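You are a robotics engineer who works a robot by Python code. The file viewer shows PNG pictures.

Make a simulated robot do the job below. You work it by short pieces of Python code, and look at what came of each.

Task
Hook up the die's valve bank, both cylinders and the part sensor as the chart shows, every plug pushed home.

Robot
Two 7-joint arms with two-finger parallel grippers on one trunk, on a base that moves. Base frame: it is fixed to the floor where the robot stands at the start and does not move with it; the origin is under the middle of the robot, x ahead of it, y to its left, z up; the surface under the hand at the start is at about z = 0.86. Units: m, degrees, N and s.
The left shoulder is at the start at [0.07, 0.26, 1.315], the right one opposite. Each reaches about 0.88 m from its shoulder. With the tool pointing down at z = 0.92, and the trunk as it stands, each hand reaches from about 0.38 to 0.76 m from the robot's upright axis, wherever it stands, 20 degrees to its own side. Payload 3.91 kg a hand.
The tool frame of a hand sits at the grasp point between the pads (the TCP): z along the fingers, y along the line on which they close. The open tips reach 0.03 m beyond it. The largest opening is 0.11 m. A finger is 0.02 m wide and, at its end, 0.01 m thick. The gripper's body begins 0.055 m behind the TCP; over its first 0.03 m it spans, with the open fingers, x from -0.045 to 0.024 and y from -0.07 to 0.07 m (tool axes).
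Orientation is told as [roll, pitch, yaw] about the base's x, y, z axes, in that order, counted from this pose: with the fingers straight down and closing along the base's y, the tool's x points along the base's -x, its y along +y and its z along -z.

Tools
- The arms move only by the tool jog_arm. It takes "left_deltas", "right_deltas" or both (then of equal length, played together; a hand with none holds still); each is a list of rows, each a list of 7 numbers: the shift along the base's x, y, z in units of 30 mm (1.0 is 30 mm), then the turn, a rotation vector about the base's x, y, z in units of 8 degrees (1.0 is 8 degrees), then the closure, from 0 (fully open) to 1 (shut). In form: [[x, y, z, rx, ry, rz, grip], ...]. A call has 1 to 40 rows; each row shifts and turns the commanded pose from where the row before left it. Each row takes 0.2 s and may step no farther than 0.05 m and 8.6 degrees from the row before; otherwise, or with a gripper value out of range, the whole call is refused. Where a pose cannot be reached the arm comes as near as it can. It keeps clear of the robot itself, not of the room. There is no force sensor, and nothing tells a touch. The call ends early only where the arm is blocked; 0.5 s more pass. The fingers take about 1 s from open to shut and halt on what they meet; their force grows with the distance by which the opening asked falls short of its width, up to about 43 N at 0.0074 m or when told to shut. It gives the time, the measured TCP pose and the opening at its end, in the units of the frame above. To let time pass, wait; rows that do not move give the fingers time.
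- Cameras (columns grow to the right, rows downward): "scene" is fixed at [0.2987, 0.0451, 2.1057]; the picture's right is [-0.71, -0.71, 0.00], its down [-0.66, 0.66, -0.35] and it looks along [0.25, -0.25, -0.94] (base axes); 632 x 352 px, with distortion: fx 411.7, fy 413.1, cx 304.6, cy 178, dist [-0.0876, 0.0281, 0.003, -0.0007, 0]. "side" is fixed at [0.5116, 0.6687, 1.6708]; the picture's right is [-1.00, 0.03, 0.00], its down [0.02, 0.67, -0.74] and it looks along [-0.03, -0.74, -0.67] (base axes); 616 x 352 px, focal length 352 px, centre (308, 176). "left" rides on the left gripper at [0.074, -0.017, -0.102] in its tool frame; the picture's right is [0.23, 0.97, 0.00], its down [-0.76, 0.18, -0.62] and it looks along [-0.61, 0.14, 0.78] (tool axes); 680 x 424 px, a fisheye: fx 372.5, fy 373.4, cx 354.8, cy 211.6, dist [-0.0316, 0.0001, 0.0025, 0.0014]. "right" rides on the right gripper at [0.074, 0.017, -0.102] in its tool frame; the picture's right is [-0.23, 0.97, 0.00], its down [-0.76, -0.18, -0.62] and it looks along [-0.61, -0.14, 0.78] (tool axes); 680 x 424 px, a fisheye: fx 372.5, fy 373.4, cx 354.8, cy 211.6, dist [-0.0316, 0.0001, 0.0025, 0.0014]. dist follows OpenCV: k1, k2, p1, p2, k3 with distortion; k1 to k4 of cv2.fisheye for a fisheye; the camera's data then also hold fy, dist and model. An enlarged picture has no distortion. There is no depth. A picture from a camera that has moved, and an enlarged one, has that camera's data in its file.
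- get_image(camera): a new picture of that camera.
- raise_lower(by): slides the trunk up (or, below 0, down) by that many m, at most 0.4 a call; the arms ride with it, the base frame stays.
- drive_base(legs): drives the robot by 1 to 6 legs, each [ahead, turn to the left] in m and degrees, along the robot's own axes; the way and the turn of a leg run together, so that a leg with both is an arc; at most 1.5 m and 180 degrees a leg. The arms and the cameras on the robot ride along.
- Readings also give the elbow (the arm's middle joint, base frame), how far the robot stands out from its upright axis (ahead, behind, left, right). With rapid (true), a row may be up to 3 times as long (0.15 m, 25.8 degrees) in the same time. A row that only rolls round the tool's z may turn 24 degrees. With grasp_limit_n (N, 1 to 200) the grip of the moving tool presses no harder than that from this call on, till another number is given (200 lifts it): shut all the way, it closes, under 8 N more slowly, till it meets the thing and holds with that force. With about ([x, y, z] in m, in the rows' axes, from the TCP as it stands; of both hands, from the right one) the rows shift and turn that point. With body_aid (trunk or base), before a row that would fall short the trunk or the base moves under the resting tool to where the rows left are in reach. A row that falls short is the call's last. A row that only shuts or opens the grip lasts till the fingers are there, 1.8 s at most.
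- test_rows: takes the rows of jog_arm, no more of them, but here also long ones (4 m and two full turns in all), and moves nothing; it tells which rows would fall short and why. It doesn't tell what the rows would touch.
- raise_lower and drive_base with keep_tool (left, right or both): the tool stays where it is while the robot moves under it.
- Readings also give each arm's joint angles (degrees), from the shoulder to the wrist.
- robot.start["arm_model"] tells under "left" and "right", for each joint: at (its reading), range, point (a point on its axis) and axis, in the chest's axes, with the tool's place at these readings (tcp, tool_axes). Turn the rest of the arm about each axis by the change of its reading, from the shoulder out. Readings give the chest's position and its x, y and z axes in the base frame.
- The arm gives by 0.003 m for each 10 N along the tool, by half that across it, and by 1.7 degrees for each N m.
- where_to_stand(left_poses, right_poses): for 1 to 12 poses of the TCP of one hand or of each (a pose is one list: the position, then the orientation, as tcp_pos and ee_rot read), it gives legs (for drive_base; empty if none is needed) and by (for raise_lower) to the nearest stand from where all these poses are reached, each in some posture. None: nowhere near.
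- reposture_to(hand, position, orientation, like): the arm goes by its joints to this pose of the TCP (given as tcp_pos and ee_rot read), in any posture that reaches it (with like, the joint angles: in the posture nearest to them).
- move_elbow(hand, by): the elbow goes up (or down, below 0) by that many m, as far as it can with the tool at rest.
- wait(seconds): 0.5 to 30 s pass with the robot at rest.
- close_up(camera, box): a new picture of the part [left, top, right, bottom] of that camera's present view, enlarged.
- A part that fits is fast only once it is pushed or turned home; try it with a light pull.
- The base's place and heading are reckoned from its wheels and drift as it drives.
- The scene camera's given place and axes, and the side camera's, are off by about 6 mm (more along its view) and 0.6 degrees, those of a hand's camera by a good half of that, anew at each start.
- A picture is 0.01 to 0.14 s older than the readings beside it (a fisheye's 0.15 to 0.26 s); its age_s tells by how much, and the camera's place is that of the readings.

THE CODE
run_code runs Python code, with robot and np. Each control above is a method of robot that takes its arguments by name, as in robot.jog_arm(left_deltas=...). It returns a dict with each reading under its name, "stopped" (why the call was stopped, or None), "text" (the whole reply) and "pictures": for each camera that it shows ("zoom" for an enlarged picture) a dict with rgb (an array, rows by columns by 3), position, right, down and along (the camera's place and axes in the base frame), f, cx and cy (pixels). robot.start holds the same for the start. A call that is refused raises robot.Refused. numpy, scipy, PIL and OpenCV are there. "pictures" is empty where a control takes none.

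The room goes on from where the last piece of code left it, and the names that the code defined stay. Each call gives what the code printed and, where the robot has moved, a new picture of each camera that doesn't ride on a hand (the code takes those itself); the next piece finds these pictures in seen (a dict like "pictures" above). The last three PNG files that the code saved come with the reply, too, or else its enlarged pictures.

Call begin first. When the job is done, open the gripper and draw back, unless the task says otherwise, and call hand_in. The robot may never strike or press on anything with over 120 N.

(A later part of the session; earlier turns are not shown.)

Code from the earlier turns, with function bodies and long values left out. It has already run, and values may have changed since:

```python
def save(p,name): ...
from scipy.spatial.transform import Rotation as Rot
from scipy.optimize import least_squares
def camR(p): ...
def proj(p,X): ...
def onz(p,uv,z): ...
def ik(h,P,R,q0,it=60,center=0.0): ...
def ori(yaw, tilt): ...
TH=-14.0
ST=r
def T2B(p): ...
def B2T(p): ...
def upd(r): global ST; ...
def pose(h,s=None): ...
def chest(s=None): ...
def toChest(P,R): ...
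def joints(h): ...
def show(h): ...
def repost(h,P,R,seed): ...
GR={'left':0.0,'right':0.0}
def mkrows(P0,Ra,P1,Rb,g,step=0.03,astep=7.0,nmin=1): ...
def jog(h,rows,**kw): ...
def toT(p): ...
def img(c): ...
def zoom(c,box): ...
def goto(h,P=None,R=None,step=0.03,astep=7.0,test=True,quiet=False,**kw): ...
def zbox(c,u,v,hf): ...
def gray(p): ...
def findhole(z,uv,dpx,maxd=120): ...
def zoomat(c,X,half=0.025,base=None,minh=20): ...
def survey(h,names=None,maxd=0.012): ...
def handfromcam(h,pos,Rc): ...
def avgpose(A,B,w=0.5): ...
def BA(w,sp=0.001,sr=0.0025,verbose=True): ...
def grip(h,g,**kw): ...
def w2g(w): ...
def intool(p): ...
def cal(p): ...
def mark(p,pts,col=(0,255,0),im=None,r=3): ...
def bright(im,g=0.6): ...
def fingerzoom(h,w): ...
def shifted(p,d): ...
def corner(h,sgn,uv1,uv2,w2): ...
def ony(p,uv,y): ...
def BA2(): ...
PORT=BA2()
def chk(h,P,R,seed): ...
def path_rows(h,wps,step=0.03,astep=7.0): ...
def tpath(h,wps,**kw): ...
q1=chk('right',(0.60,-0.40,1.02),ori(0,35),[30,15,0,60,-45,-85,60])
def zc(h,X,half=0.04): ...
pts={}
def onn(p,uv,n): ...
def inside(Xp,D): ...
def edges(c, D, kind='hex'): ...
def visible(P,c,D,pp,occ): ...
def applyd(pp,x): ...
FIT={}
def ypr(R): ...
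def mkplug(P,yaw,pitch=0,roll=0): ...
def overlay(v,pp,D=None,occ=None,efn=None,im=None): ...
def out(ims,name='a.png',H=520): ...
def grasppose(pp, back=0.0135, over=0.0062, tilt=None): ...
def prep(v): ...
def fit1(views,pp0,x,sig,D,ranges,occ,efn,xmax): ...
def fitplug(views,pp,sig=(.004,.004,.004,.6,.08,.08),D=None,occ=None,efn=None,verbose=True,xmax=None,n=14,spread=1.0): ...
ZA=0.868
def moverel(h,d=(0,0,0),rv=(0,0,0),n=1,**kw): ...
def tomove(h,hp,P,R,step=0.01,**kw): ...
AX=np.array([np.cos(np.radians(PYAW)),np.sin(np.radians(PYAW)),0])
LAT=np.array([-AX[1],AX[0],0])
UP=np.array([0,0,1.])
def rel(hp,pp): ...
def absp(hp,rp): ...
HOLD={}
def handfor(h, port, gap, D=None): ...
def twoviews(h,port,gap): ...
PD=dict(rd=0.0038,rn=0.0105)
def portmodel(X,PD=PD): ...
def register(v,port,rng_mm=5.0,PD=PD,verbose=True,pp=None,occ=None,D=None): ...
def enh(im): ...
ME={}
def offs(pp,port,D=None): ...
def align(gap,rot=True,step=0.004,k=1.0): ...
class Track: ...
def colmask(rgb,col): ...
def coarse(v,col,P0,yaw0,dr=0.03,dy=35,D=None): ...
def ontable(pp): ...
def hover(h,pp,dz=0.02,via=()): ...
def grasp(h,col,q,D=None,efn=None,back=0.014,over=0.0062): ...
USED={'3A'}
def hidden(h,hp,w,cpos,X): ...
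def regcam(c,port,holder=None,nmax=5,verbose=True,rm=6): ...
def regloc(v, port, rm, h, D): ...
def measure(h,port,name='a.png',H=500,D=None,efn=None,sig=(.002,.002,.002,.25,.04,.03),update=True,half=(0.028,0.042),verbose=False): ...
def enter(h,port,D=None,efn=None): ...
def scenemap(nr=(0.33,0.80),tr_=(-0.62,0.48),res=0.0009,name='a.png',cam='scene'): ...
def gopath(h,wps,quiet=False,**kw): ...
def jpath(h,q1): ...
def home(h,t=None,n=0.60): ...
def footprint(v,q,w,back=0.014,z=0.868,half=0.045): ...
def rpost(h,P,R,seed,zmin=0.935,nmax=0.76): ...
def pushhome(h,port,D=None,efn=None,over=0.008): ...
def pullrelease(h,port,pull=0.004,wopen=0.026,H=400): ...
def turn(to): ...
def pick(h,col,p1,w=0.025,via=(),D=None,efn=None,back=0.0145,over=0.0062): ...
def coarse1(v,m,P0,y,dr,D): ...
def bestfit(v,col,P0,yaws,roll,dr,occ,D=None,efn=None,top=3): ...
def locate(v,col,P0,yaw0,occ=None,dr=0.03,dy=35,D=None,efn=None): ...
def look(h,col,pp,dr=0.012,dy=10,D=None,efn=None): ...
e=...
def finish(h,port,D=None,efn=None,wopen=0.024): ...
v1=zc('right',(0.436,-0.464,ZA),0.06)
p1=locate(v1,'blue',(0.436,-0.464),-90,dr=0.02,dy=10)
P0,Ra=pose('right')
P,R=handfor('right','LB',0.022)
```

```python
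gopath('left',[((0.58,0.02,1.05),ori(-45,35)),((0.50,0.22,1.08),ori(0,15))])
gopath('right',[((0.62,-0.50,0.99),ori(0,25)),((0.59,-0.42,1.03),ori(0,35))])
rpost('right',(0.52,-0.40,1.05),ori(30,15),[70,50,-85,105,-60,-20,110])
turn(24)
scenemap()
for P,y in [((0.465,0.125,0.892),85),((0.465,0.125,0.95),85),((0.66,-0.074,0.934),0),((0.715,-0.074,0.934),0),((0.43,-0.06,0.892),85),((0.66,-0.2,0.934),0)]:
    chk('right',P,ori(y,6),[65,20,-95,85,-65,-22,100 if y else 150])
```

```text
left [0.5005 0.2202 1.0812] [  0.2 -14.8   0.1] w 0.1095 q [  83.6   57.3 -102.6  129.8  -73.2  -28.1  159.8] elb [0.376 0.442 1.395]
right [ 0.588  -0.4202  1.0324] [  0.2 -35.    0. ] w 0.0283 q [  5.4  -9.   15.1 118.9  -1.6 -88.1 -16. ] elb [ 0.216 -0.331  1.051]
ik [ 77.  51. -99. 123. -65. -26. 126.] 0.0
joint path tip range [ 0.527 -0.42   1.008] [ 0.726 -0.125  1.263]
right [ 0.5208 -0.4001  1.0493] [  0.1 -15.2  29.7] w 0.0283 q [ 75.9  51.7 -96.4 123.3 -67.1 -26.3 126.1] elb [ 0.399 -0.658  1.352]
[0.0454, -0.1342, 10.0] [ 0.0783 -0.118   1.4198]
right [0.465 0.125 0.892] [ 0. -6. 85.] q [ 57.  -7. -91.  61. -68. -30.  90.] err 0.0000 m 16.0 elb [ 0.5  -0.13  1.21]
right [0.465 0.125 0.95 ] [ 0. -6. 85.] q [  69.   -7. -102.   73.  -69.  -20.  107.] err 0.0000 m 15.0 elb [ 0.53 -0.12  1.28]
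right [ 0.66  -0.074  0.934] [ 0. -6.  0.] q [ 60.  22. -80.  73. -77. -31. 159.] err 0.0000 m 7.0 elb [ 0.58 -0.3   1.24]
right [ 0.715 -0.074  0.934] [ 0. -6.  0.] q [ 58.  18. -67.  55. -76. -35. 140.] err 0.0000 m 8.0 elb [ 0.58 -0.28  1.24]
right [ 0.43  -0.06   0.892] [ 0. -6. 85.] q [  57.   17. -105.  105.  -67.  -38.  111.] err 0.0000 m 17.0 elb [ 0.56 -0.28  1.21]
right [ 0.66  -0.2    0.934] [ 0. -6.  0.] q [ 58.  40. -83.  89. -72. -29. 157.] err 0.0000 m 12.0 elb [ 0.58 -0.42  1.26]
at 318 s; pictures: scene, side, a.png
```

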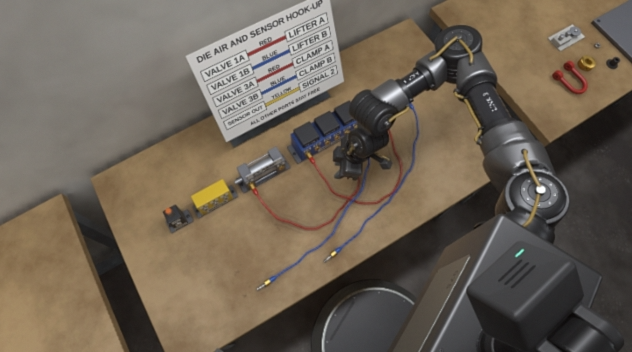

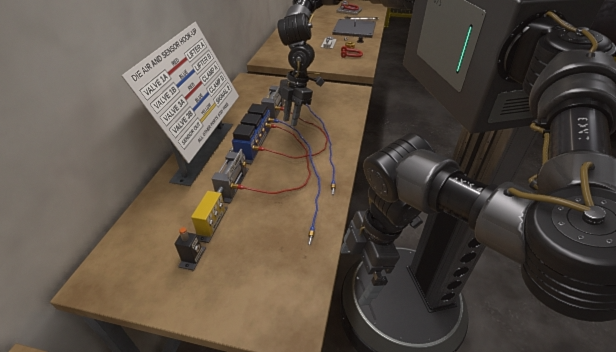

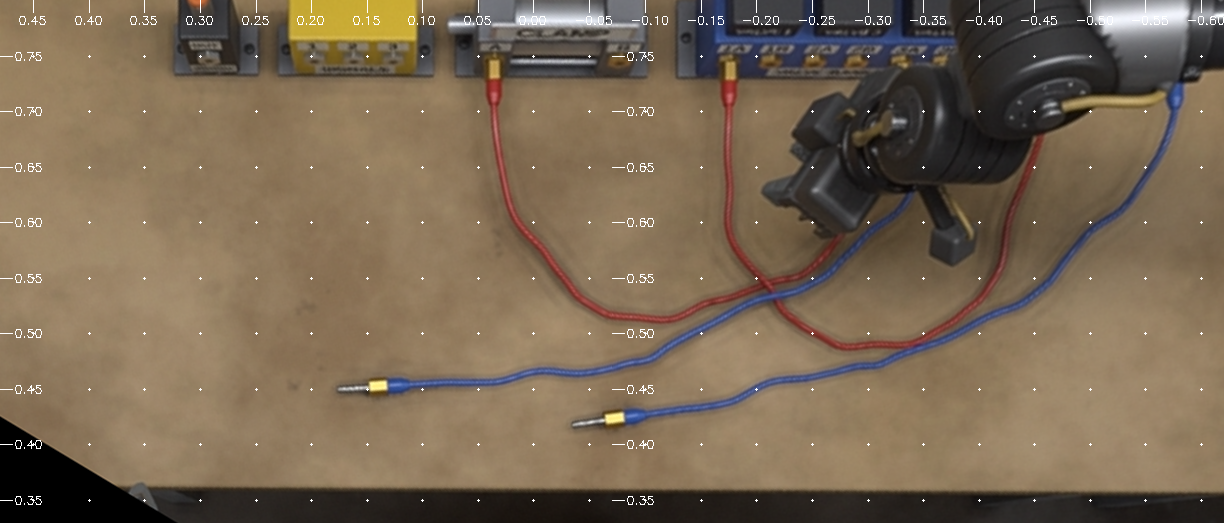

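```python
GR['right']=w2g(0.032)
gopath('right',[((0.52,0.02,1.0),ori(80,10)),((0.46,0.115,0.94),ori(92,6))])
v1=zc('right',(0.458,0.145,ZA),0.06)
p1=locate(v1,'blue',(0.458,0.145),92,dr=0.02,dy=10)
out([overlay(v1,p1)],H=400)
assert FIT['score']>0.4
p=pick('right','blue',p1,w=0.03)
P,R=handfor('right','CB',0.022);P0,Ra=pose('right')
wp=[(P0+UP*0.04+[0,-0.015,0],Ra),((0.55,0.02,1.01),ori(60,6)),((0.62,-0.05,1.02),ori(20,6)),((0.645,P[1],0.98),R),((0.65,P[1],P[2]),R),(P,R)]
tpath('right',wp)
```

```text
right [0.4606 0.1153 0.9394] [-0.1 -5.9 92.1] w 0.0323 q [  68.3   -6.  -103.7   74.6  -67.1  -19.2  100.7] elb [ 0.532 -0.123  1.275]
fit 0.64 (col 0.98) [0.4602 0.1434 0.8688] [93.13  0.45 -2.54] 
right [0.461 0.124 0.917] [ 0.1 -5.9 93.1] w 0.0305 q [  66.2   -8.4 -105.3   68.   -64.2  -18.1   95.6] elb [ 0.519 -0.117  1.262]
fit 0.65 (col 1.00) [0.4606 0.1414 0.8695] [93.11 -0.16 -2.18] in tool [-12.6  -0.7  49.3]
fit 0.66 (col 0.99) [0.4593 0.1427 0.8685] [93.09 -0.23 -2.36] in tool [-12.7   1.   37.9]
fit 0.65 (col 0.95) [0.461  0.1432 0.8689] [93.02  0.65 -2.89] in tool [-14.8  -1.   25.9]
residual [ 1.1  0.6 -0.5]
fit 0.65 (col 0.94) [0.4609 0.1425 0.869 ] [93.19  0.37 -2.66] in tool [-14.6   0.9  24.8]
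width 0.0153
fit 0.65 pos [0.462  0.1423 0.8692] ypr [93.05  0.58  2.14] sd [0.08 0.39 0.4 ] [0.9 0.3 0.1]
hold [-14.2  -0.1  24.8]
19 every row is in reach
at 326 s; pictures: scene, side, a.png
```

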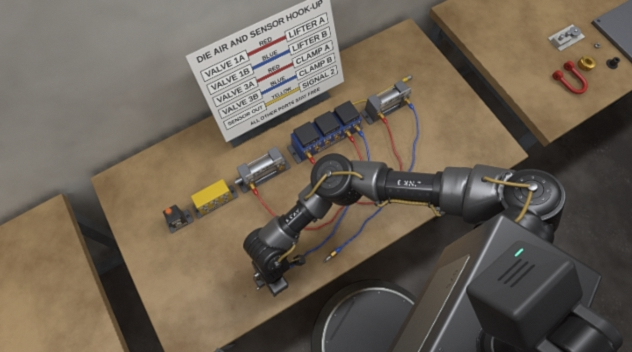

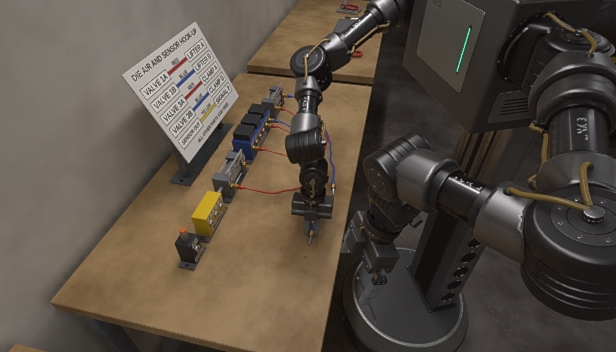

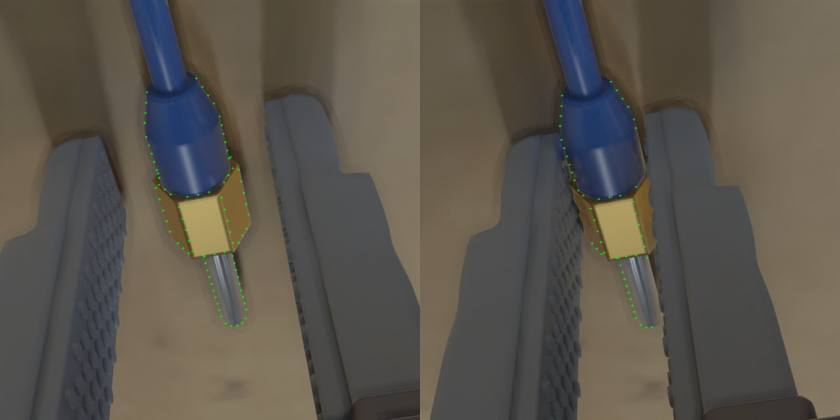

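```python
gopath('right',wp,step=0.018,astep=6)
gopath('left',[((0.52,0.28,1.05),ori(-30,30)),((0.625,0.13,0.995),ori(-72,45))])
measure('right','CB',verbose=True); align(0.006); measure('right','CB')
```

```text
right [ 0.6606 -0.0723  0.9354] [ 0.3 -5.6 -0.7] w 0.0153 q [ 65.3  21.5 -90.4  73.8 -72.  -24.5 163.7] elb [ 0.596 -0.293  1.269]
left [0.6246 0.1289 0.9958] [  0.2 -45.  -72.3] w 0.1095 q [  71.5   11.5 -102.9   55.4  -36.1   28.7   44.8] elb [0.341 0.332 1.295]
regcam right ['1B', '2A', '2B'] d [ 0.8  3.7 -0.5] [-0.01 -0.    0.07] res 0.3
regcam left ['CB', '1B', 'G3'] d [-2.6  3.6 -1. ] [-0.07  0.05  0.39] res 1.6
CB gap 22.6 lat 4.19 up -0.42 | yaw err 0.2 pitch -0.8 | fit 0.70 [-13.6   0.1  23.9] 1B2A2B CB1BG3  r36:4.4/0.4mm l72:4.0/0.2mm
move [16.2 -4.3 -0.2] [-0.  -0.8 -0.2]
CB gap 7.7 lat 0.93 up -0.71 | yaw err -0.0 pitch -0.2 | fit 0.65 [-13.    0.3  23.3] 1B2A2B CBG3G2  r31:3.8/0.9mm l72:3.8/0.0mm
at 337 s; pictures: scene, side, a.png
```

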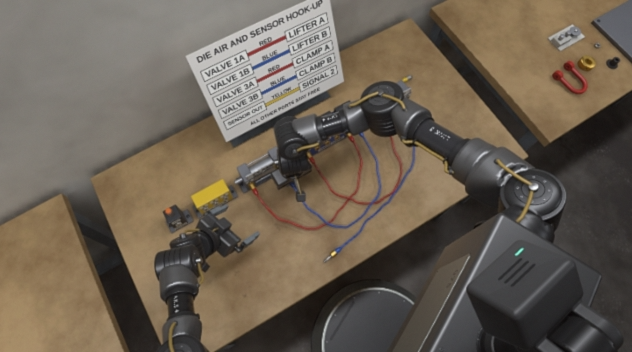

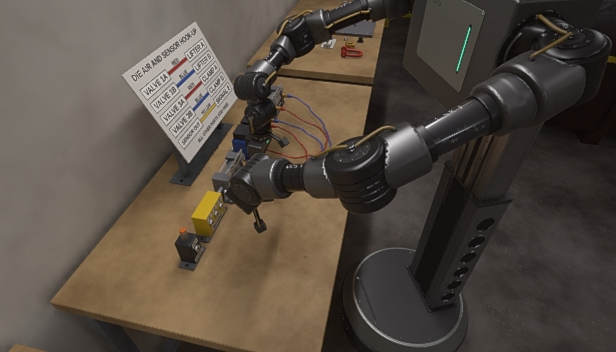

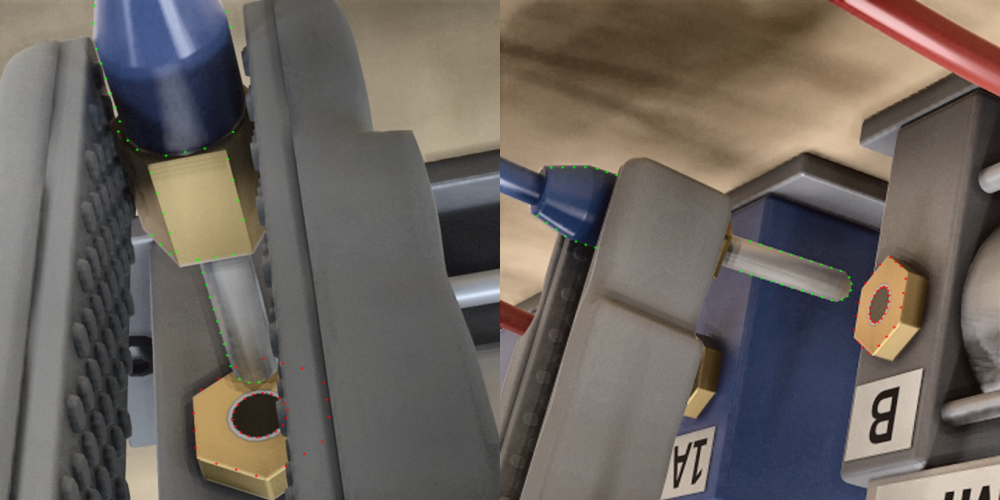

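```python
print(finish('right','CB',wopen=0.028))
```

```text
move [ 4.7 -1.   0.7] [-0. -0.  0.]
CB gap 2.1 lat -0.93 up 0.26 | yaw err 0.2 pitch -0.0 | fit 0.66 [-13.6   0.1  24. ] 1B2A2B CBG3G2  r18:3.8/0.5mm l63:3.7/0.0mm
move [ 0.1  0.9 -0.3] [-0. -0. -0.]
CB gap 0.4 lat -0.93 up -0.13 | yaw err 0.3 pitch -0.2 | fit 0.66 [-13.8   0.1  23.6] 1B2A2B CBG3G2  r17:3.6/0.8mm l58:3.8/0.0mm
move [-1.6  1.   0.1] [-0. -0. -0.]
CB gap 2.3 lat 0.84 up -0.66 | yaw err 0.0 pitch -0.3 | fit 0.65 [-14.2   0.1  24.2] 1B2A2B CBG3G2  r31:3.9/0.4mm l60:3.5/0.0mm
move [ 0.3 -0.8  0.7] [-0. -0. -0.]
CB gap 2.0 lat 0.69 up -0.22 | yaw err 0.1 pitch -0.1 | fit 0.68 [-13.7   0.2  23.9] 1B2A2B CBG3G2  r29:3.7/0.4mm l59:3.5/0.0mm
False
at 340 s; pictures: scene, side, a.png
```

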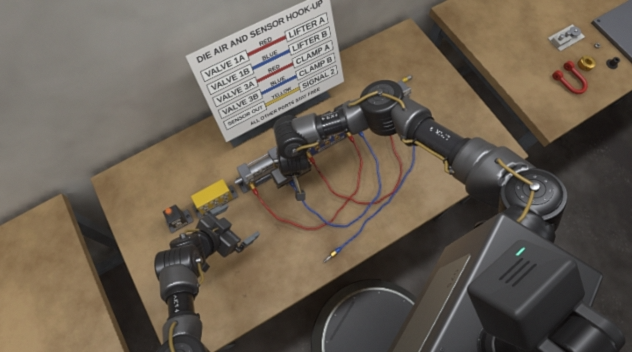

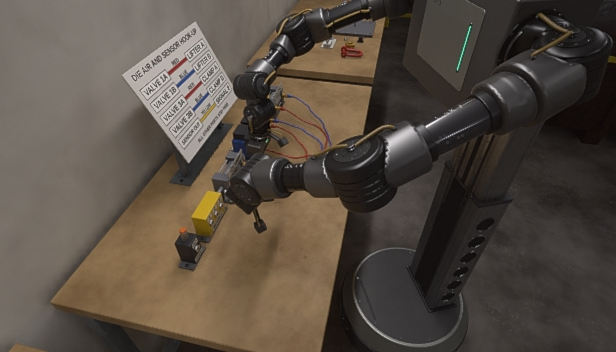

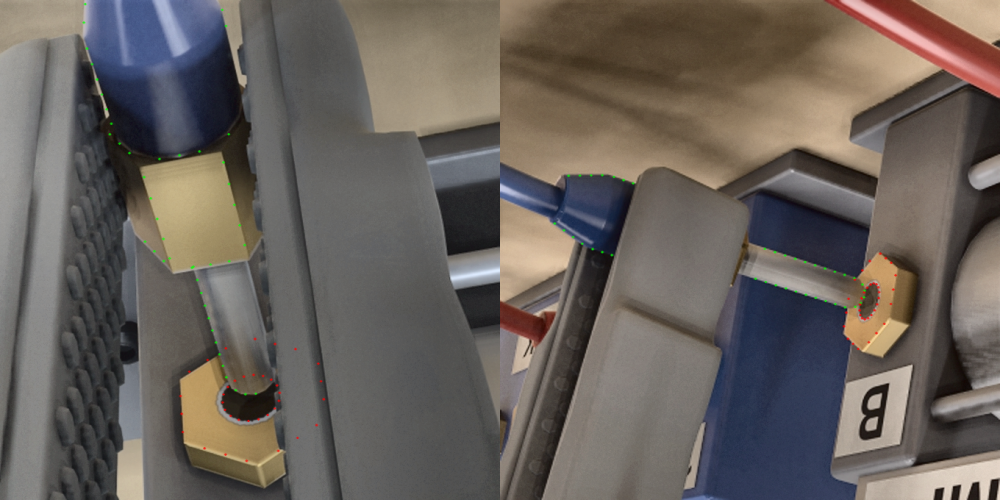

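```python
def enter(h,port,D=None,efn=None,first=True):
    for i in range(4):
        if i==0 and first: align(0.003,rot=np.abs(ME['a']).max()>0.7);measure(h,port,D=D,efn=efn)
        e=ME['e']
        if FIT['score']<0.45: print('poor fit');return False
        if np.hypot(e[1],e[2])<0.75 and e[0]<5: break
        moverel(h,(AX*(e[0]-2.5)-0.6*(LAT*e[1]+UP*e[2]))/1000);measure(h,port,D=D,efn=efn)
    e=ME['e']
    if np.hypot(e[1],e[2])>0.95: return False
    moverel(h,(AX*(e[0]+1)-0.5*(LAT*e[1]+UP*e[2]))/1000,n=2);moverel(h,AX*0.007,n=4)
    e,a=measure(h,port,D=D,efn=efn);return e[0]<-5
ok=enter('right','CB',first=False) and pushhome('right','CB') and pullrelease('right','CB',wopen=0.028);print(ok)
if ok: import os; os.remove('a.png')
```

```text
CB gap -7.4 lat -0.20 up 0.05 | yaw err 0.1 pitch -0.6 | fit 0.64 [-13.8   0.1  23.6] 1B2A2B CBG32B  r26:3.5/0.6mm l59:3.6/0.1mm
asked/reached depth ['25.8/21.2', '29.8/26.3', '32.8/31.7', '35.3/30.5', '37.8/30.5'] pitch -5.5
hand moved under pull -0.3 mm
True
at 351 s; pictures: scene, side, b.png
```

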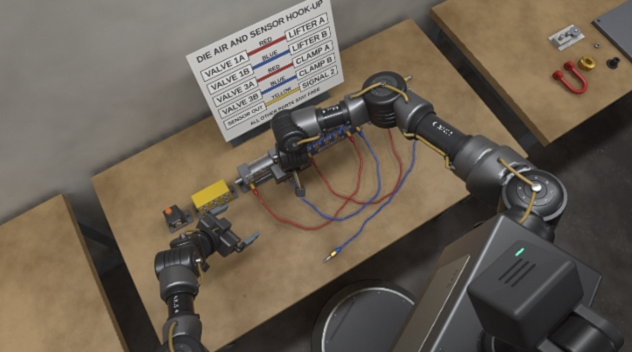

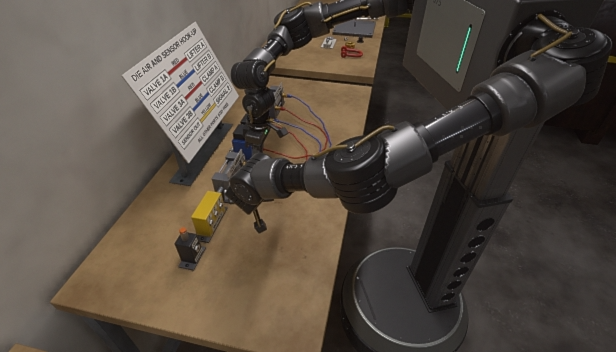

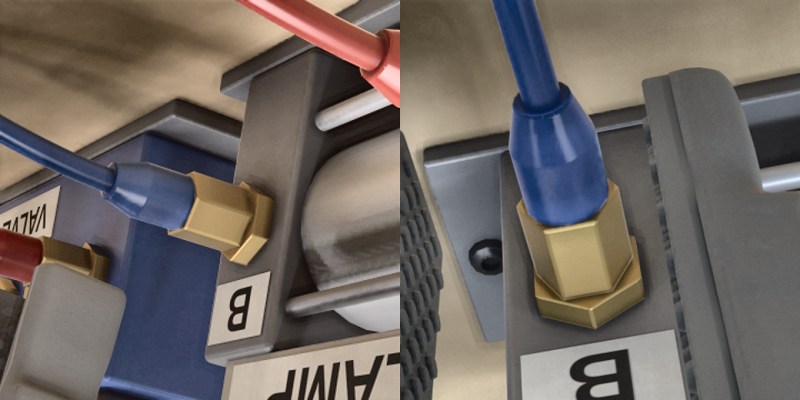

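```python
gopath('left',[((0.54,0.26,1.05),ori(-45,35))])
GR['right']=w2g(0.032)
gopath('right',[((0.62,-0.08,1.0),ori(15,8)),((0.49,-0.09,0.99),ori(70,8)),((0.432,-0.092,0.94),ori(98,6))])
v1=zc('right',(0.428,-0.066,ZA),0.06)
p1=locate(v1,'blue',(0.428,-0.066),98,dr=0.02,dy=10)
out([overlay(v1,p1)],H=400)
assert FIT['score']>0.4
p=pick('right','blue',p1,w=0.03)
P,R=handfor('right','1B',0.022);P0,Ra=pose('right')
wp=[(P0+UP*0.04+[0,-0.015,0],Ra),((0.52,-0.14,1.0),ori(60,6)),((0.61,-0.195,1.01),ori(20,6)),((0.64,P[1],0.98),R),((0.645,P[1],P[2]),R),(P,R)]
tpath('right',wp)
```

```text
left [0.5392 0.2587 1.0498] [ -0.1 -34.7 -45. ] w 0.1095 q [ 75.1  38.3 -96.6  92.4 -41.3  -1.1  69.9] elb [0.227 0.461 1.336]
right [ 0.434  -0.0934  0.9383] [ 0.2 -6.1 97.7] w 0.0325 q [  65.9   20.8 -109.8  116.1  -67.   -34.4  107. ] elb [ 0.592 -0.292  1.265]
fit 0.65 (col 0.97) [ 0.4286 -0.0676  0.8685] [97.45  0.1  -2.64] 
right [ 0.4299 -0.0836  0.9163] [-0.1 -5.7 97.4] w 0.0296 q [  63.3   19.  -110.2  111.6  -65.3  -35.8  104.7] elb [ 0.583 -0.284  1.247]
fit 0.67 (col 1.00) [ 0.4285 -0.0669  0.8695] [97.61 -0.04 -2.47] in tool [-11.8  -0.8  48.8]
fit 0.68 (col 0.99) [ 0.4287 -0.0679  0.8684] [97.56 -0.38 -2.25] in tool [-12.6  -0.9  39.1]
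fit 0.67 (col 0.96) [ 0.4279 -0.0665  0.8689] [97.43  0.22  1.71] in tool [-14.5   0.6  24.3]
residual [-0.4 -0.   1.1]
width 0.0153
fit 0.74 pos [ 0.4287 -0.0668  0.8692] ypr [97.31 -0.54  1.4 ] sd [0.06 0.39 0.4 ] [0.8 0.3 0.2]
hold [-14.1   0.   23.8]
20 every row is in reach
at 360 s; pictures: scene, side, a.png
```

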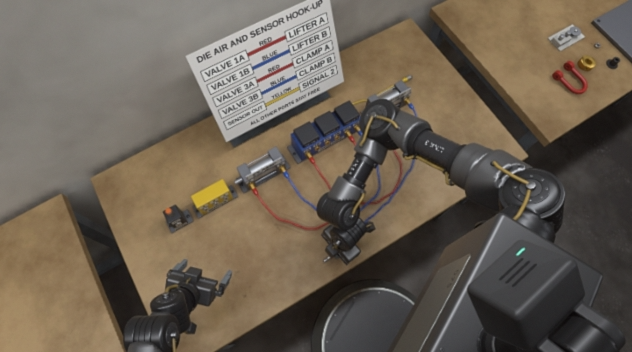

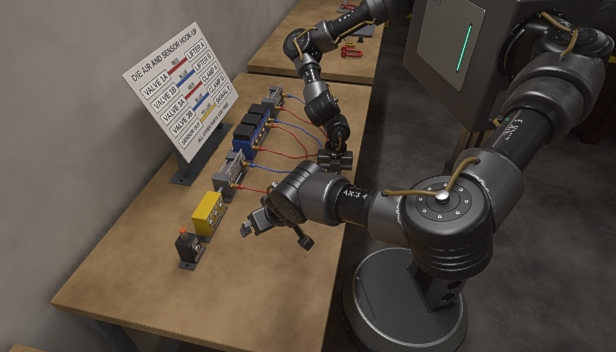

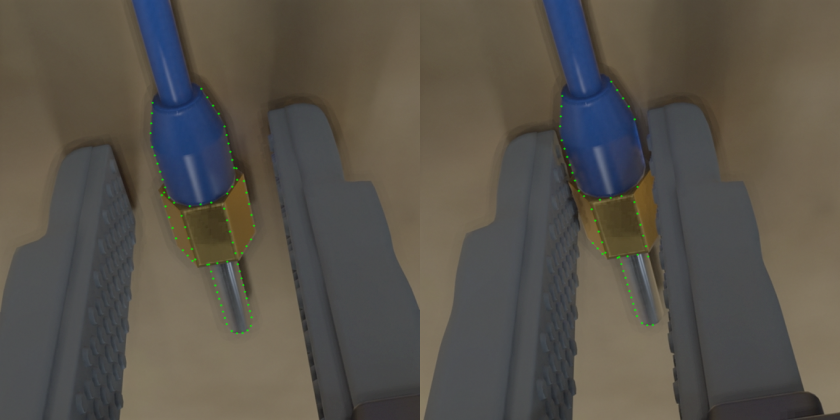

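```python
gopath('right',wp,step=0.018,astep=6)
gopath('left',[((0.60,0.10,1.04),ori(-60,38)),((0.625,-0.03,1.03),ori(-72,38))])
measure('right','1B',verbose=True); align(0.006); measure('right','1B')
```

```text
right [ 0.6591 -0.2015  0.9304] [ 0.3 -7.  -0.8] w 0.0153 q [ 66.5  40.1 -99.1  91.4 -63.3 -25.  162.8] elb [ 0.594 -0.415  1.294]
left [ 0.6241 -0.0277  1.0308] [ -0.  -38.5 -71.8] w 0.1095 q [  74.6   -1.8 -100.8   64.4  -40.8   10.    60.6] elb [0.382 0.255 1.311]
regcam right [] d [0. 0. 0.] [0. 0. 0.] res -1.0
regcam left ['1B', '2A', '2B'] d [ 0.9  1.  -1.3] [-0.03  0.01  0.19] res 0.4
1B gap 20.8 lat 4.23 up -2.46 | yaw err 0.4 pitch 0.5 | fit 0.67 [-15.4  -0.   25.3]  1B2A2B  r24:4.6/3.4mm l72:4.2/0.0mm
move [14.9 -4.1  2.9] [ 0.   0.5 -0.4]
1B gap 6.2 lat 0.38 up 0.36 | yaw err -0.3 pitch -0.1 | fit 0.66 [-14.1   0.2  23.8] 2B 1B2A  r26:3.9/0.7mm l69:3.9/0.0mm
at 370 s; pictures: scene, side, a.png
```

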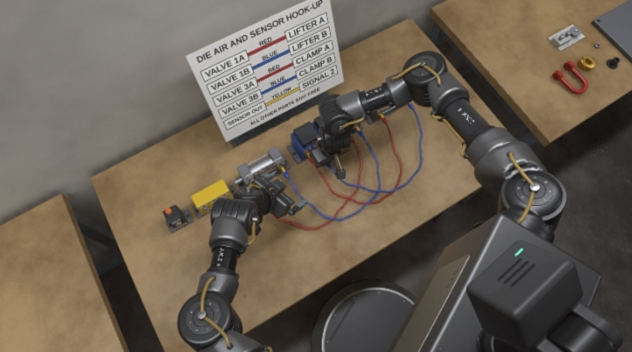

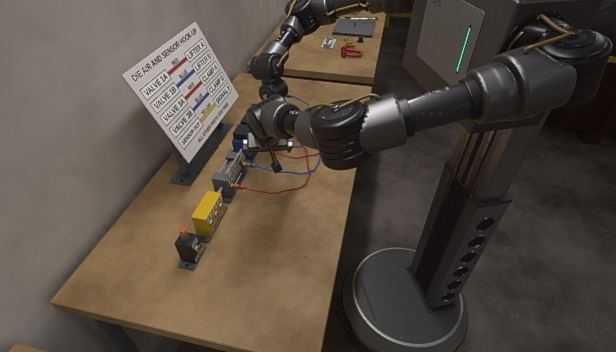

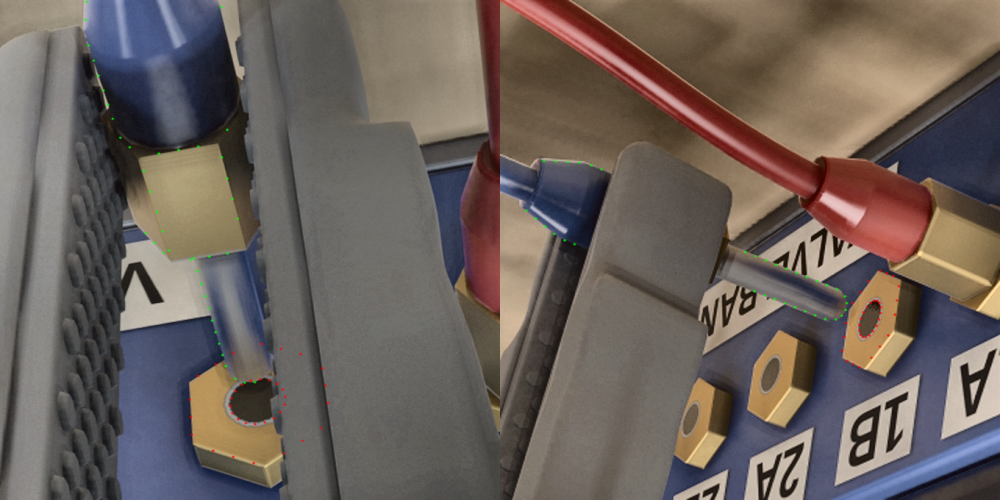

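```python
print(finish('right','1B',wopen=0.023))
```

```text
move [ 3.2 -0.4 -0.4] [-0. -0.  0.]
regloc: too little visible right 11
1B gap 3.2 lat -3.23 up 1.71 | yaw err -0.1 pitch 0.1 | fit 0.49 [-14.8   0.1  24.6]  1B2A  l68:3.8/0.1mm
1B gap 1.2 lat 1.71 up 0.18 | yaw err -0.2 pitch -0.1 | fit 0.62 [-14.4   0.1  24.2] 2B 1B2A  r33:3.9/0.4mm l54:3.6/0.0mm
1B gap 1.5 lat 1.92 up -0.13 | yaw err -0.2 pitch -0.1 | fit 0.66 [-14.3   0.1  24.1] 2B 1B2A  r33:3.9/0.5mm l56:3.7/0.1mm
regloc: too little visible right 10
1B gap 1.9 lat -4.03 up -2.69 | yaw err 0.3 pitch 0.7 | fit 0.47 [-17.2  -0.5  27.8]  1B2A  l72:3.6/0.1mm
1B gap 4.6 lat 0.53 up -0.98 | yaw err -0.1 pitch 0.1 | fit 0.59 [-15.8  -0.2  25.8] 2B 1B2A  r31:4.1/0.4mm l69:3.6/0.0mm
False
at 373 s; pictures: scene, side, a.png
```

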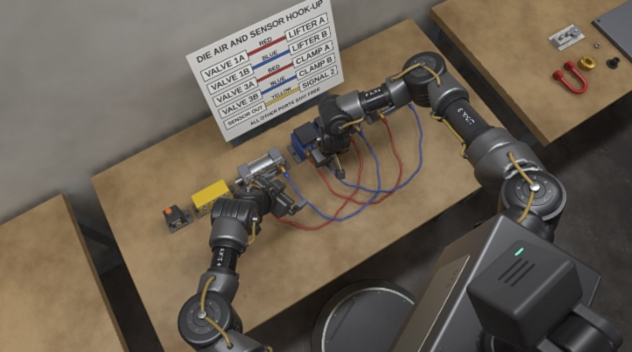

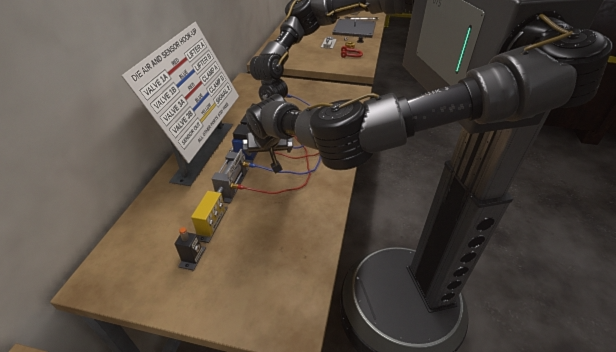

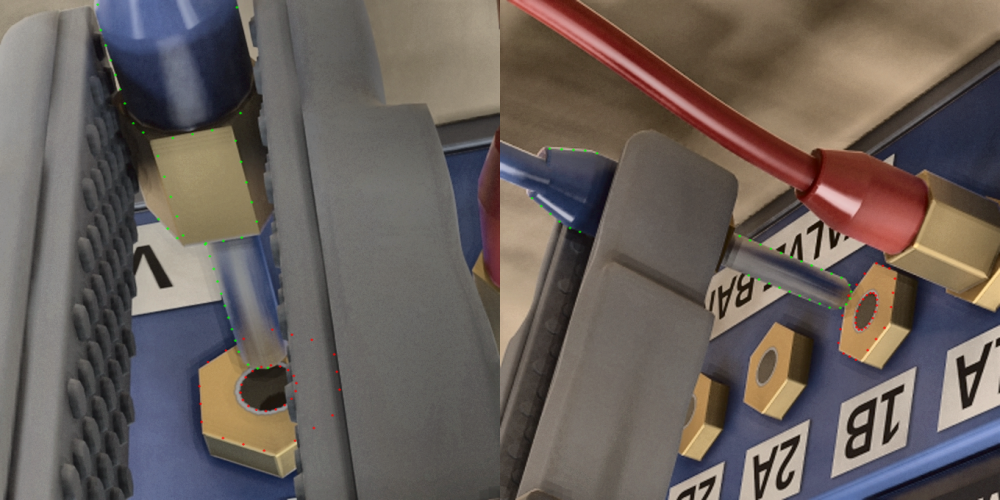

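```python
BIAS={'left':np.zeros(3),'right':np.zeros(3)}
_cal=cal
def cal(p):
    q=_cal(p);b_=BIAS[p['cam']];q['position']=q['position']+b_;q['hp']=(q['hp'][0]+b_,q['hp'][1]);return q
def posec(h): P,R=pose(h);return P+BIAS[h],R
def regcam(c,port,holder=None,nmax=5,verbose=True,rm=6):
    base=img(c);bc=cal(base);obs=[]
    cand=sorted([k for k in PORT if k not in USED],key=lambda k:np.linalg.norm(PORT[k]-PORT[port]))
    for k in cand:
        X=PORT[k];uv=proj(bc,X)[0];d=np.linalg.norm(X-bc['position'])
        if len(obs)>=nmax or np.linalg.norm(X-PORT[port])>0.26: break
        if not(45<uv[0]<635 and 25<uv[1]<320): continue
        if any(hidden(hh,bc['hp'] if hh==c else posec(hh),ST[hh+'_gripper_width'],bc['position'],X+o*LAT) for hh in GR for o in (-.002,.002)): continue
        hf=max(20,0.028/d*base['f']);z=cal(zoom(c,[max(0,uv[0]-hf),max(0,uv[1]-hf),min(680,uv[0]+hf),uv[1]+hf]))
        q=register(z,k,rm,PD,False)
        if q['score']>2.0:
            v=camR(q).T@(X-q['position']);obs.append((k,v[:2]/v[2],q['score']))
    c0,Rc0=bc['position'],camR(bc)
    def res(x):
        Rc=Rot.from_rotvec(x[3:]).as_matrix()@Rc0;o=[]
        for k,u,_ in obs:
            v=Rc.T@(PORT[k]-c0-x[:3]);o+=list((v[:2]/v[2]-u)*v[2]/(0.0001+0.001*np.linalg.norm(PORT[k]-PORT[port])))
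        return np.r_[o,x[:3]/0.002,x[3:]/0.003]
    s=least_squares(res,np.zeros(6),x_scale=0.001,loss='soft_l1',f_scale=2);x=s.x
    if verbose: print('regcam',c,[k for k,_,_ in obs],'d',(x[:3]*1000).round(1),np.degrees(x[3:]).round(2),'res %.1f'%(np.abs(s.fun[:-6]).max() if obs else -1))
    dR=Rot.from_rotvec(x[3:]).as_matrix()
    def fix(v):
        q=dict(v);q['position']=v['position']+x[:3]
        for k in ('right','down','along'): q[k]=dR@v[k]
        q['hp']=(q['position']+dR@(v['hp'][0]-v['position']),dR@v['hp'][1]);return q
    return fix,[k for k,_,_ in obs]
_measure=measure
def measure(h,port,**kw):
    old=HOLD[h];e,a=_measure(h,port,**kw);o='left' if h=='right' else 'right'
    ME['reg']=(' '+h[0]) in ME['log'] and '!' not in ME['log']
    if FIT['score']>0.52:
        BIAS[h]=ME['vo']['hp'][0]-pose(h)[0];BIAS[o]=ME['vs']['hp'][0]-pose(o)[0]
    else: HOLD[h]=old;FIT['score']=0.0
    return e,a
BIAS['right']=ME['vo']['hp'][0]-pose('right')[0];print(BIAS)
measure('right','1B')
ok=enter('right','1B',first=False) and pushhome('right','1B') and pullrelease('right','1B',wopen=0.023);print(ok)
if ok: os.remove('a.png')
```

```text
{'left': array([0., 0., 0.]), 'right': array([ 0.0001,  0.0027, -0.0013])}
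1B gap 4.7 lat 0.61 up -0.74 | yaw err -0.0 pitch 0.5 | fit 0.59 [-15.8  -0.1  25.9] 2B 1B2A  r31:4.1/0.5mm l69:3.7/0.1mm
1B gap 2.4 lat 1.54 up 1.19 | yaw err -0.2 pitch 0.2 | fit 0.64 [-15.1  -0.   24.9] 2B 1B2A  r33:4.0/0.2mm l58:3.8/0.0mm
1B gap 2.6 lat 0.91 up 0.73 | yaw err -0.3 pitch -0.0 | fit 0.64 [-14.5   0.1  24.3] 2B 1B2A  r29:3.9/0.4mm l58:3.7/0.0mm
1B gap 2.2 lat 1.04 up 0.54 | yaw err -0.4 pitch -0.1 | fit 0.64 [-14.5   0.1  24.4] 2B 1B2A  r31:3.9/0.4mm l58:3.7/0.0mm
1B gap 2.1 lat 0.17 up -0.07 | yaw err -0.3 pitch -0.0 | fit 0.64 [-14.4   0.1  24.1] 2B 1B2A  r26:3.9/0.5mm l59:3.7/0.0mm
1B gap -8.6 lat -0.08 up -0.34 | yaw err -0.2 pitch 0.1 | fit 0.67 [-15.1  -0.   24.9] 2B 1B  r28:3.9/0.3mm l59:3.5/0.0mm
asked/reached depth ['25.8/20.6', '29.8/26.0', '32.8/28.9', '35.3/31.2', '37.8/30.1'] pitch -5.6
hand moved under pull 0.1 mm
True
at 385 s; pictures: scene, side, b.png
```

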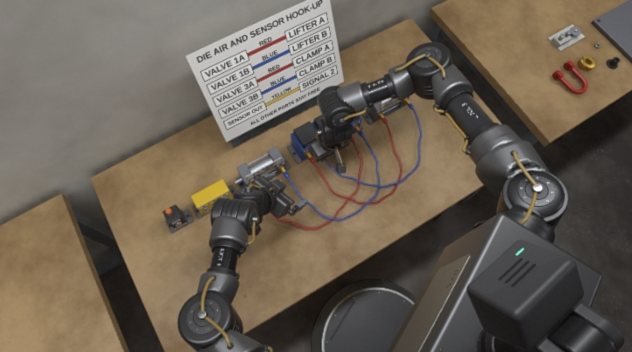

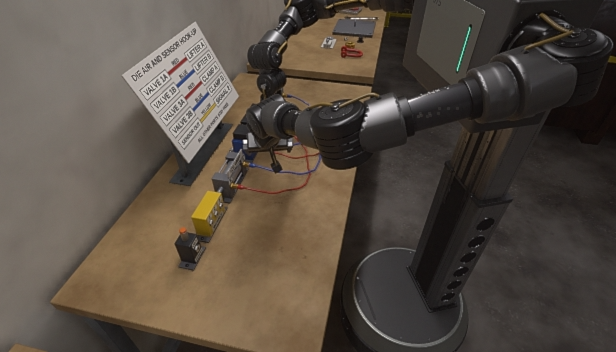

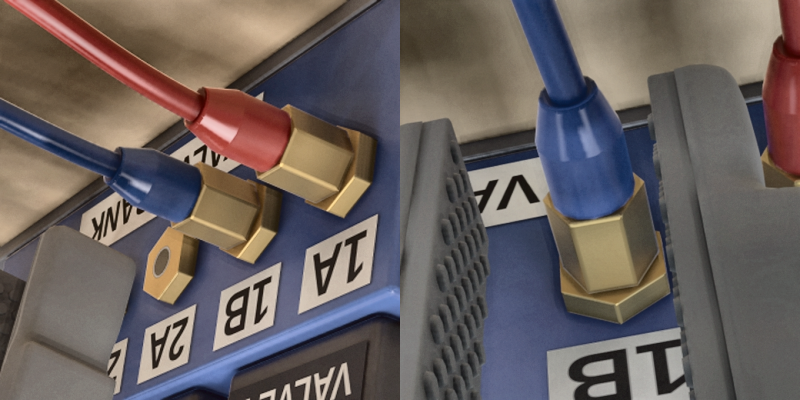

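```python
gopath('left',[((0.52,0.25,1.06),ori(-30,30)),((0.36,0.36,1.08),ori(10,15))])
gopath('right',[((0.66,-0.21,1.02),ori(5,10)),((0.56,-0.25,1.08),ori(40,15))])
BIAS={'left':np.zeros(3),'right':np.zeros(3)}
turn(0)
s=img('scene');ims=[]
for X_ in [(0.83,-0.10,0.868),(0.83,-0.58,0.868)]:
    u=proj(s,X_)[0];z=zoom('scene',[u[0]-48,u[1]-30,u[0]+48,u[1]+30]);ims.append(z)
out([z['rgb'] for z in ims],H=352)
s2=img('side');u=proj(s2,(0.83,-0.1,0.868))[0];zs=zoom('side',[u[0]-50,u[1]-45,u[0]+50,u[1]+25]);save(zs,'b.png')
```

```text
left [0.3591 0.3592 1.0804] [ -0.1 -14.6   9.7] w 0.1095 q [  84.5   55.6 -100.2  124.2  -70.2  -22.3  140.9] elb [0.132 0.512 1.386]
right [ 0.5584 -0.25    1.0791] [  0.1 -15.2  39.9] w 0.0236 q [  84.4   57.6 -104.6  138.1  -71.3  -29.7  150.4] elb [ 0.581 -0.513  1.387]
[0.0477, -0.1349, -14.2] [ 0.0782 -0.1203  1.4177]
at 393 s; pictures: scene, side, a.png, b.png
```

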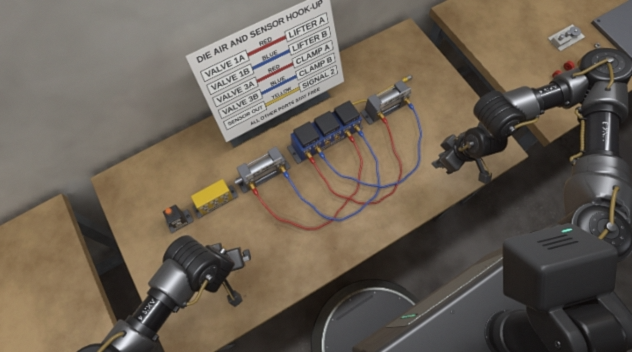

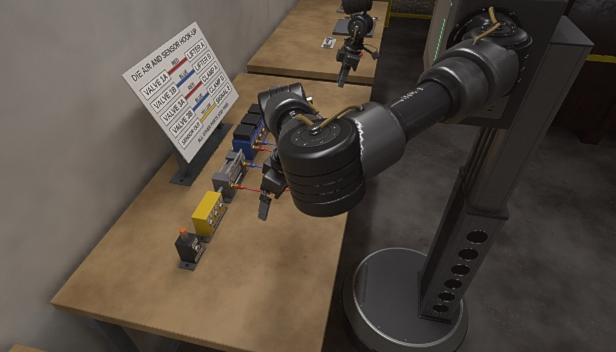

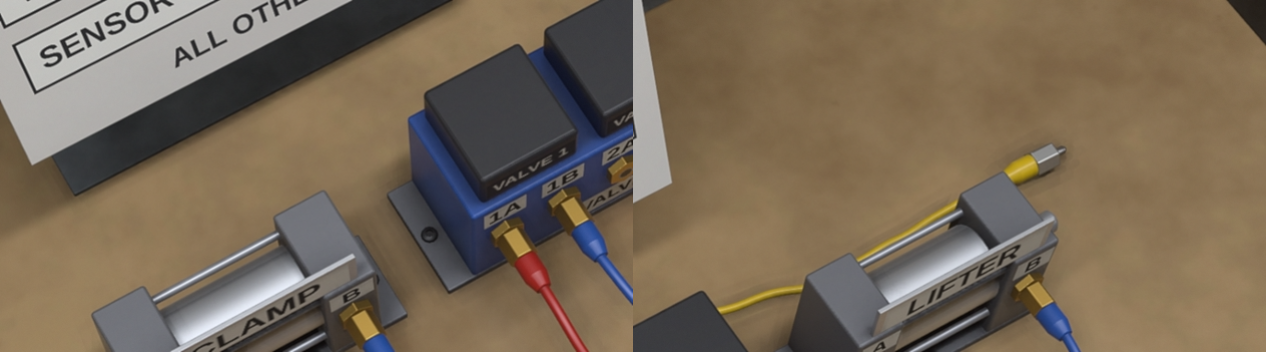

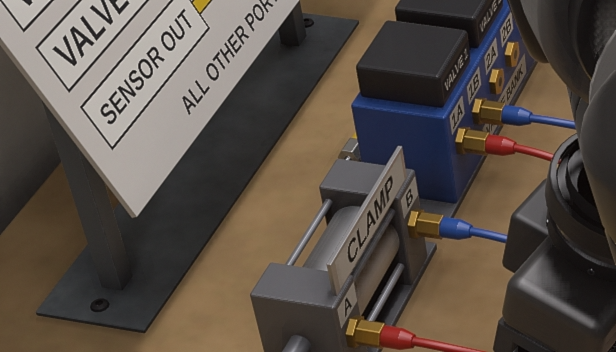

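```python
print('plug',onz(ims[1],(1048-633,157),0.868),onz(ims[1],(1066-633,149),0.868),onz(ims[1],(1010-633,178),0.868))
print('left plug',onz(zs,(350,148),0.868))
print('table corners',onz(s,(413,20),0.86),onz(s,(527,157),0.86),onz(s,(92,178),0.86))
gopath('left',[((0.36,0.34,1.06),ori(-40,10)),((0.24,0.36,1.0),ori(-55,0))])
a=img('left');out([bright(a['rgb'][::-1,::-1],0.6)],H=424)
```

```text
plug [ 0.8094 -0.6414  0.868 ] [ 0.8084 -0.6545  0.868 ] [ 0.8091 -0.6119  0.868 ]
left plug [ 0.832  -0.1897  0.868 ]
table corners [ 1.0194 -0.8175  0.86  ] [ 0.356  -0.8079  0.86  ] [1.0398 0.4775 0.86  ]
left [0.2424 0.3619 1.0002] [ -0.1   0.  -54.9] w 0.1095 q [  58.4   96.9 -110.3  135.1  -46.   -30.7   60.1] elb [0.132 0.517 1.41 ]
at 396 s; pictures: scene, side, a.png
```

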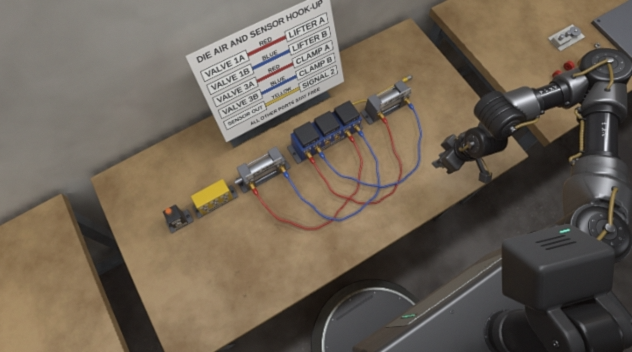

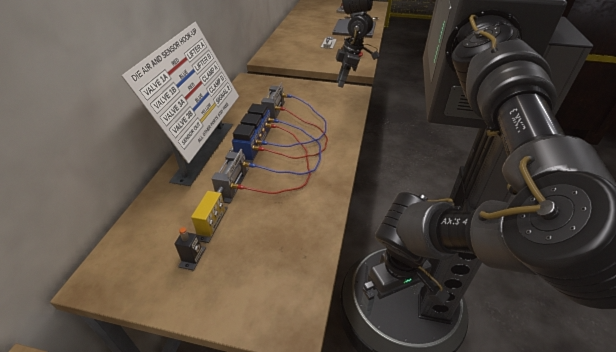

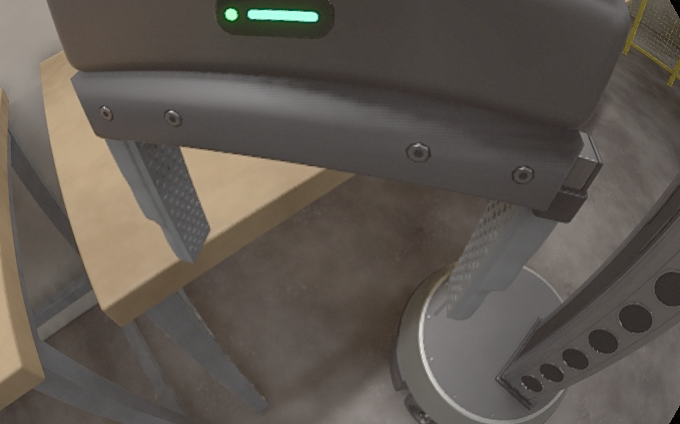

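```python
gopath('left',[((0.36,0.32,1.17),ori(-30,10))])
def driveto(n,t,hd):
    c=B2T([*ST['robot x, y, heading'][:2],0]);h0=ST['robot x, y, heading'][2]-TH;d=np.array([n,t])-c[:2];a=np.degrees(np.arctan2(d[1],d[0]));L=np.hypot(*d)
    if abs(a)>95: a=a-180*np.sign(a);L=-L
    upd(robot.drive_base(legs=[[0,float(a-h0)],[float(L),0],[0,float(hd-a)]]));print(ST['robot x, y, heading'],chest()[0])
gopath('right',[((0.52,-0.42,1.08),ori(10,20))])
driveto(0.22,-0.28,0);show('left');show('right')
q1,e=ik('right',*toChest((0.70,-0.66,1.05),ori(0,38)),[10,5,0,112,-21,-86,10]);print(q1.round(),e);pts=jpath('right',q1);print(pts.round(2))
```

```text
Traceback (most recent call last):
  File "code87", line 2, in <module>
    gopath('left',[((0.36,0.32,1.17),ori(-30,10))])
    ~~~~~~^^^^^^^^^^^^^^^^^^^^^^^^^^^^^^^^^^^^^^^^^
  File "code50", line 4, in gopath
    if 'every row is in reach' not in t['text']: raise RuntimeError('TEST '+t['text'])
                                                 ^^^^^^^^^^^^^^^^^^^^^^^^^^^^^^^^^^^^^
RuntimeError: TEST left hand would fall short: row 6, 7 (row 6: joint 4 at its end (1 is at the shoulder); short by 0.009 m and 1.0 degrees; the last pose is in reach with the trunk moved by -0.15 m; with body_aid the robot looks for a place from which the rows are in reach)
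at 396 s; pictures: scene, side
```

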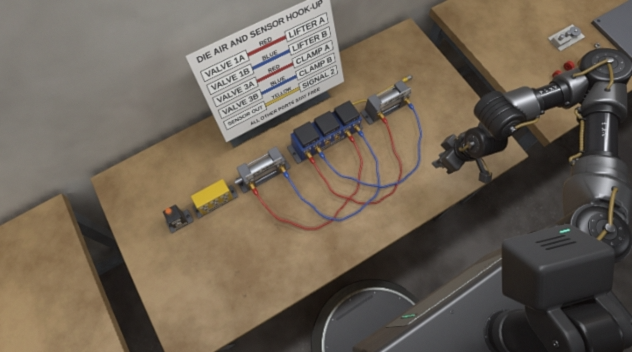

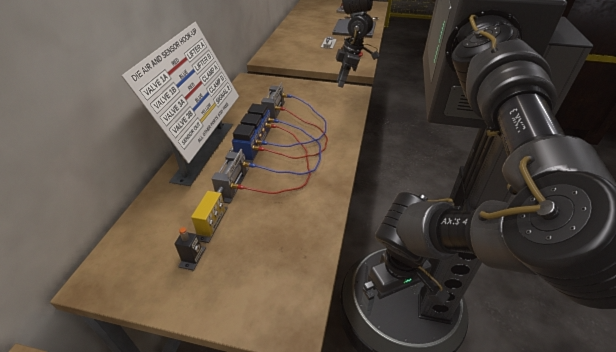

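```python
gopath('left',[((0.27,0.38,1.085),ori(-25,5))])
def driveto(n,t,hd):
    c=B2T([*ST['robot x, y, heading'][:2],0]);h0=ST['robot x, y, heading'][2]-TH;d=np.array([n,t])-c[:2];a=np.degrees(np.arctan2(d[1],d[0]));L=np.hypot(*d)
    if abs(a)>95: a=a-180*np.sign(a);L=-L
    upd(robot.drive_base(legs=[[0,float(a-h0)],[float(L),0],[0,float(hd-a)]]));print(ST['robot x, y, heading'],chest()[0])
gopath('right',[((0.52,-0.42,1.08),ori(10,20))])
driveto(0.22,-0.28,0);show('left');show('right')
q1,e=ik('right',*toChest((0.70,-0.66,1.05),ori(0,38)),[10,5,0,112,-21,-86,10]);print(q1.round(),e);pts=jpath('right',q1);print(pts.round(2).tolist())
```

```text
left [0.2696 0.3787 1.0861] [  0.3  -4.7 -24.8] w 0.1095 q [ 64.9 106.8 -95.5 140.4 -59.7 -18.   93.1] elb [0.081 0.509 1.455]
right [ 0.5215 -0.4195  1.0796] [  0.1 -19.8  10.2] w 0.0236 q [  82.7   52.7 -102.   129.1  -68.9  -32.3  151.2] elb [ 0.396 -0.665  1.383]
[0.1438, -0.3236, -13.9] [ 0.2199 -0.2799  1.4212]
left [0.4089 0.2196 1.0854] [ -0.1  -5.1 -24.8] w 0.1095 q [ 64.7 107.1 -95.5 140.1 -59.  -17.4  92.3] elb [0.212 0.349 1.452]
right [ 0.6614 -0.5772  1.0795] [  0.1 -19.9  10.2] w 0.0236 q [  82.6   52.9 -101.8  129.2  -69.   -32.4  151. ] elb [ 0.538 -0.824  1.384]
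[ 19. -22.  49. 123.  -1. -94. -51.] 0.013013540172938175
joint path tip range [ 0.673 -0.668  1.028] [ 0.887 -0.287  1.469]
[[0.67, -0.58, 1.05], [0.72, -0.49, 1.09], [0.75, -0.41, 1.14], [0.77, -0.34, 1.21], [0.79, -0.3, 1.28], [0.8, -0.29, 1.35], [0.82, -0.3, 1.41], [0.84, -0.34, 1.45], [0.86, -0.4, 1.47], [0.88, -0.47, 1.45], [0.89, -0.54, 1.4], [0.88, -0.6, 1.33], [0.85, -0.64, 1.23], [0.79, -0.67, 1.13], [0.72, -0.67, 1.03]]
at 405 s; pictures: scene, side
```

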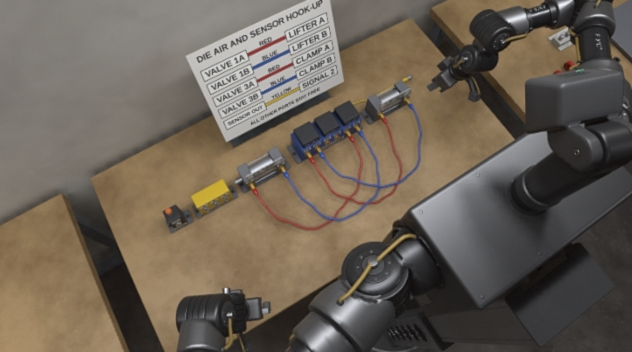

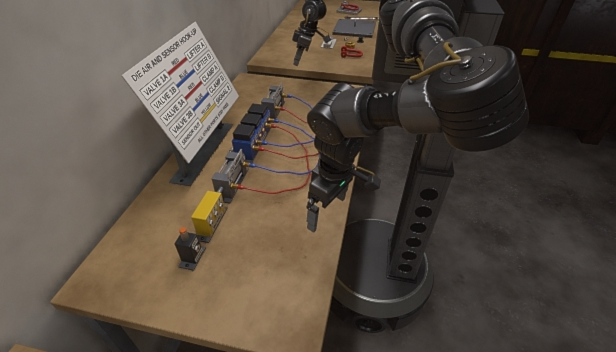

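```python
gopath('right',[((0.71,-0.58,1.05),ori(10,25))])
upd(robot.drive_base(legs=[[-0.14,0]]));print(chest()[0])
home('right',-0.56,0.60)
GR['right']=w2g(0.034)
gopath('right',[((0.62,-0.68,1.0),ori(-20,25))])
upd(robot.drive_base(legs=[[0.14,0]]));print(chest()[0]);show('right')
wp=[((0.80,-0.68,0.975),ori(-55,15)),((0.812,-0.645,0.94),ori(-90,6))]
tpath('right',wp)
v0=zc('right',(0.812,-0.635,ZA),0.05);save(v0,'a.png')
```

```text
right [ 0.7122 -0.5808  1.0509] [  0.2 -25.   10.3] w 0.0236 q [ 76.1  53.  -99.4 118.6 -57.6 -36.3 135.6] elb [ 0.532 -0.822  1.358]
[ 0.0828 -0.2788  1.4224]
joint path tip range [ 0.588 -0.576  0.995] [ 0.724 -0.326  1.204]
right [ 0.5999 -0.5592  1.0193] [ -0.3 -35.1  -0.1] w 0.0236 q [  4.9  -5.5  12.7 116.1 -17.5 -85.2   3.8] elb [ 0.213 -0.51   1.05 ]
right [ 0.6193 -0.6805  1.0017] [  0.2 -24.9 -20.1] w 0.0346 q [ 12.8   4.4  17.7 103.3  -9.9 -92.   11.9] elb [ 0.264 -0.58   1.061]
[ 0.2186 -0.2777  1.4222]
right [ 0.7563 -0.6792  1.002 ] [  0.2 -25.  -20. ] w 0.0346 q [ 12.7   4.5  17.6 103.4 -10.  -91.9  12. ] elb [ 0.402 -0.579  1.062]
12 every row is in reach
at 417 s; pictures: scene, side, a.png
```

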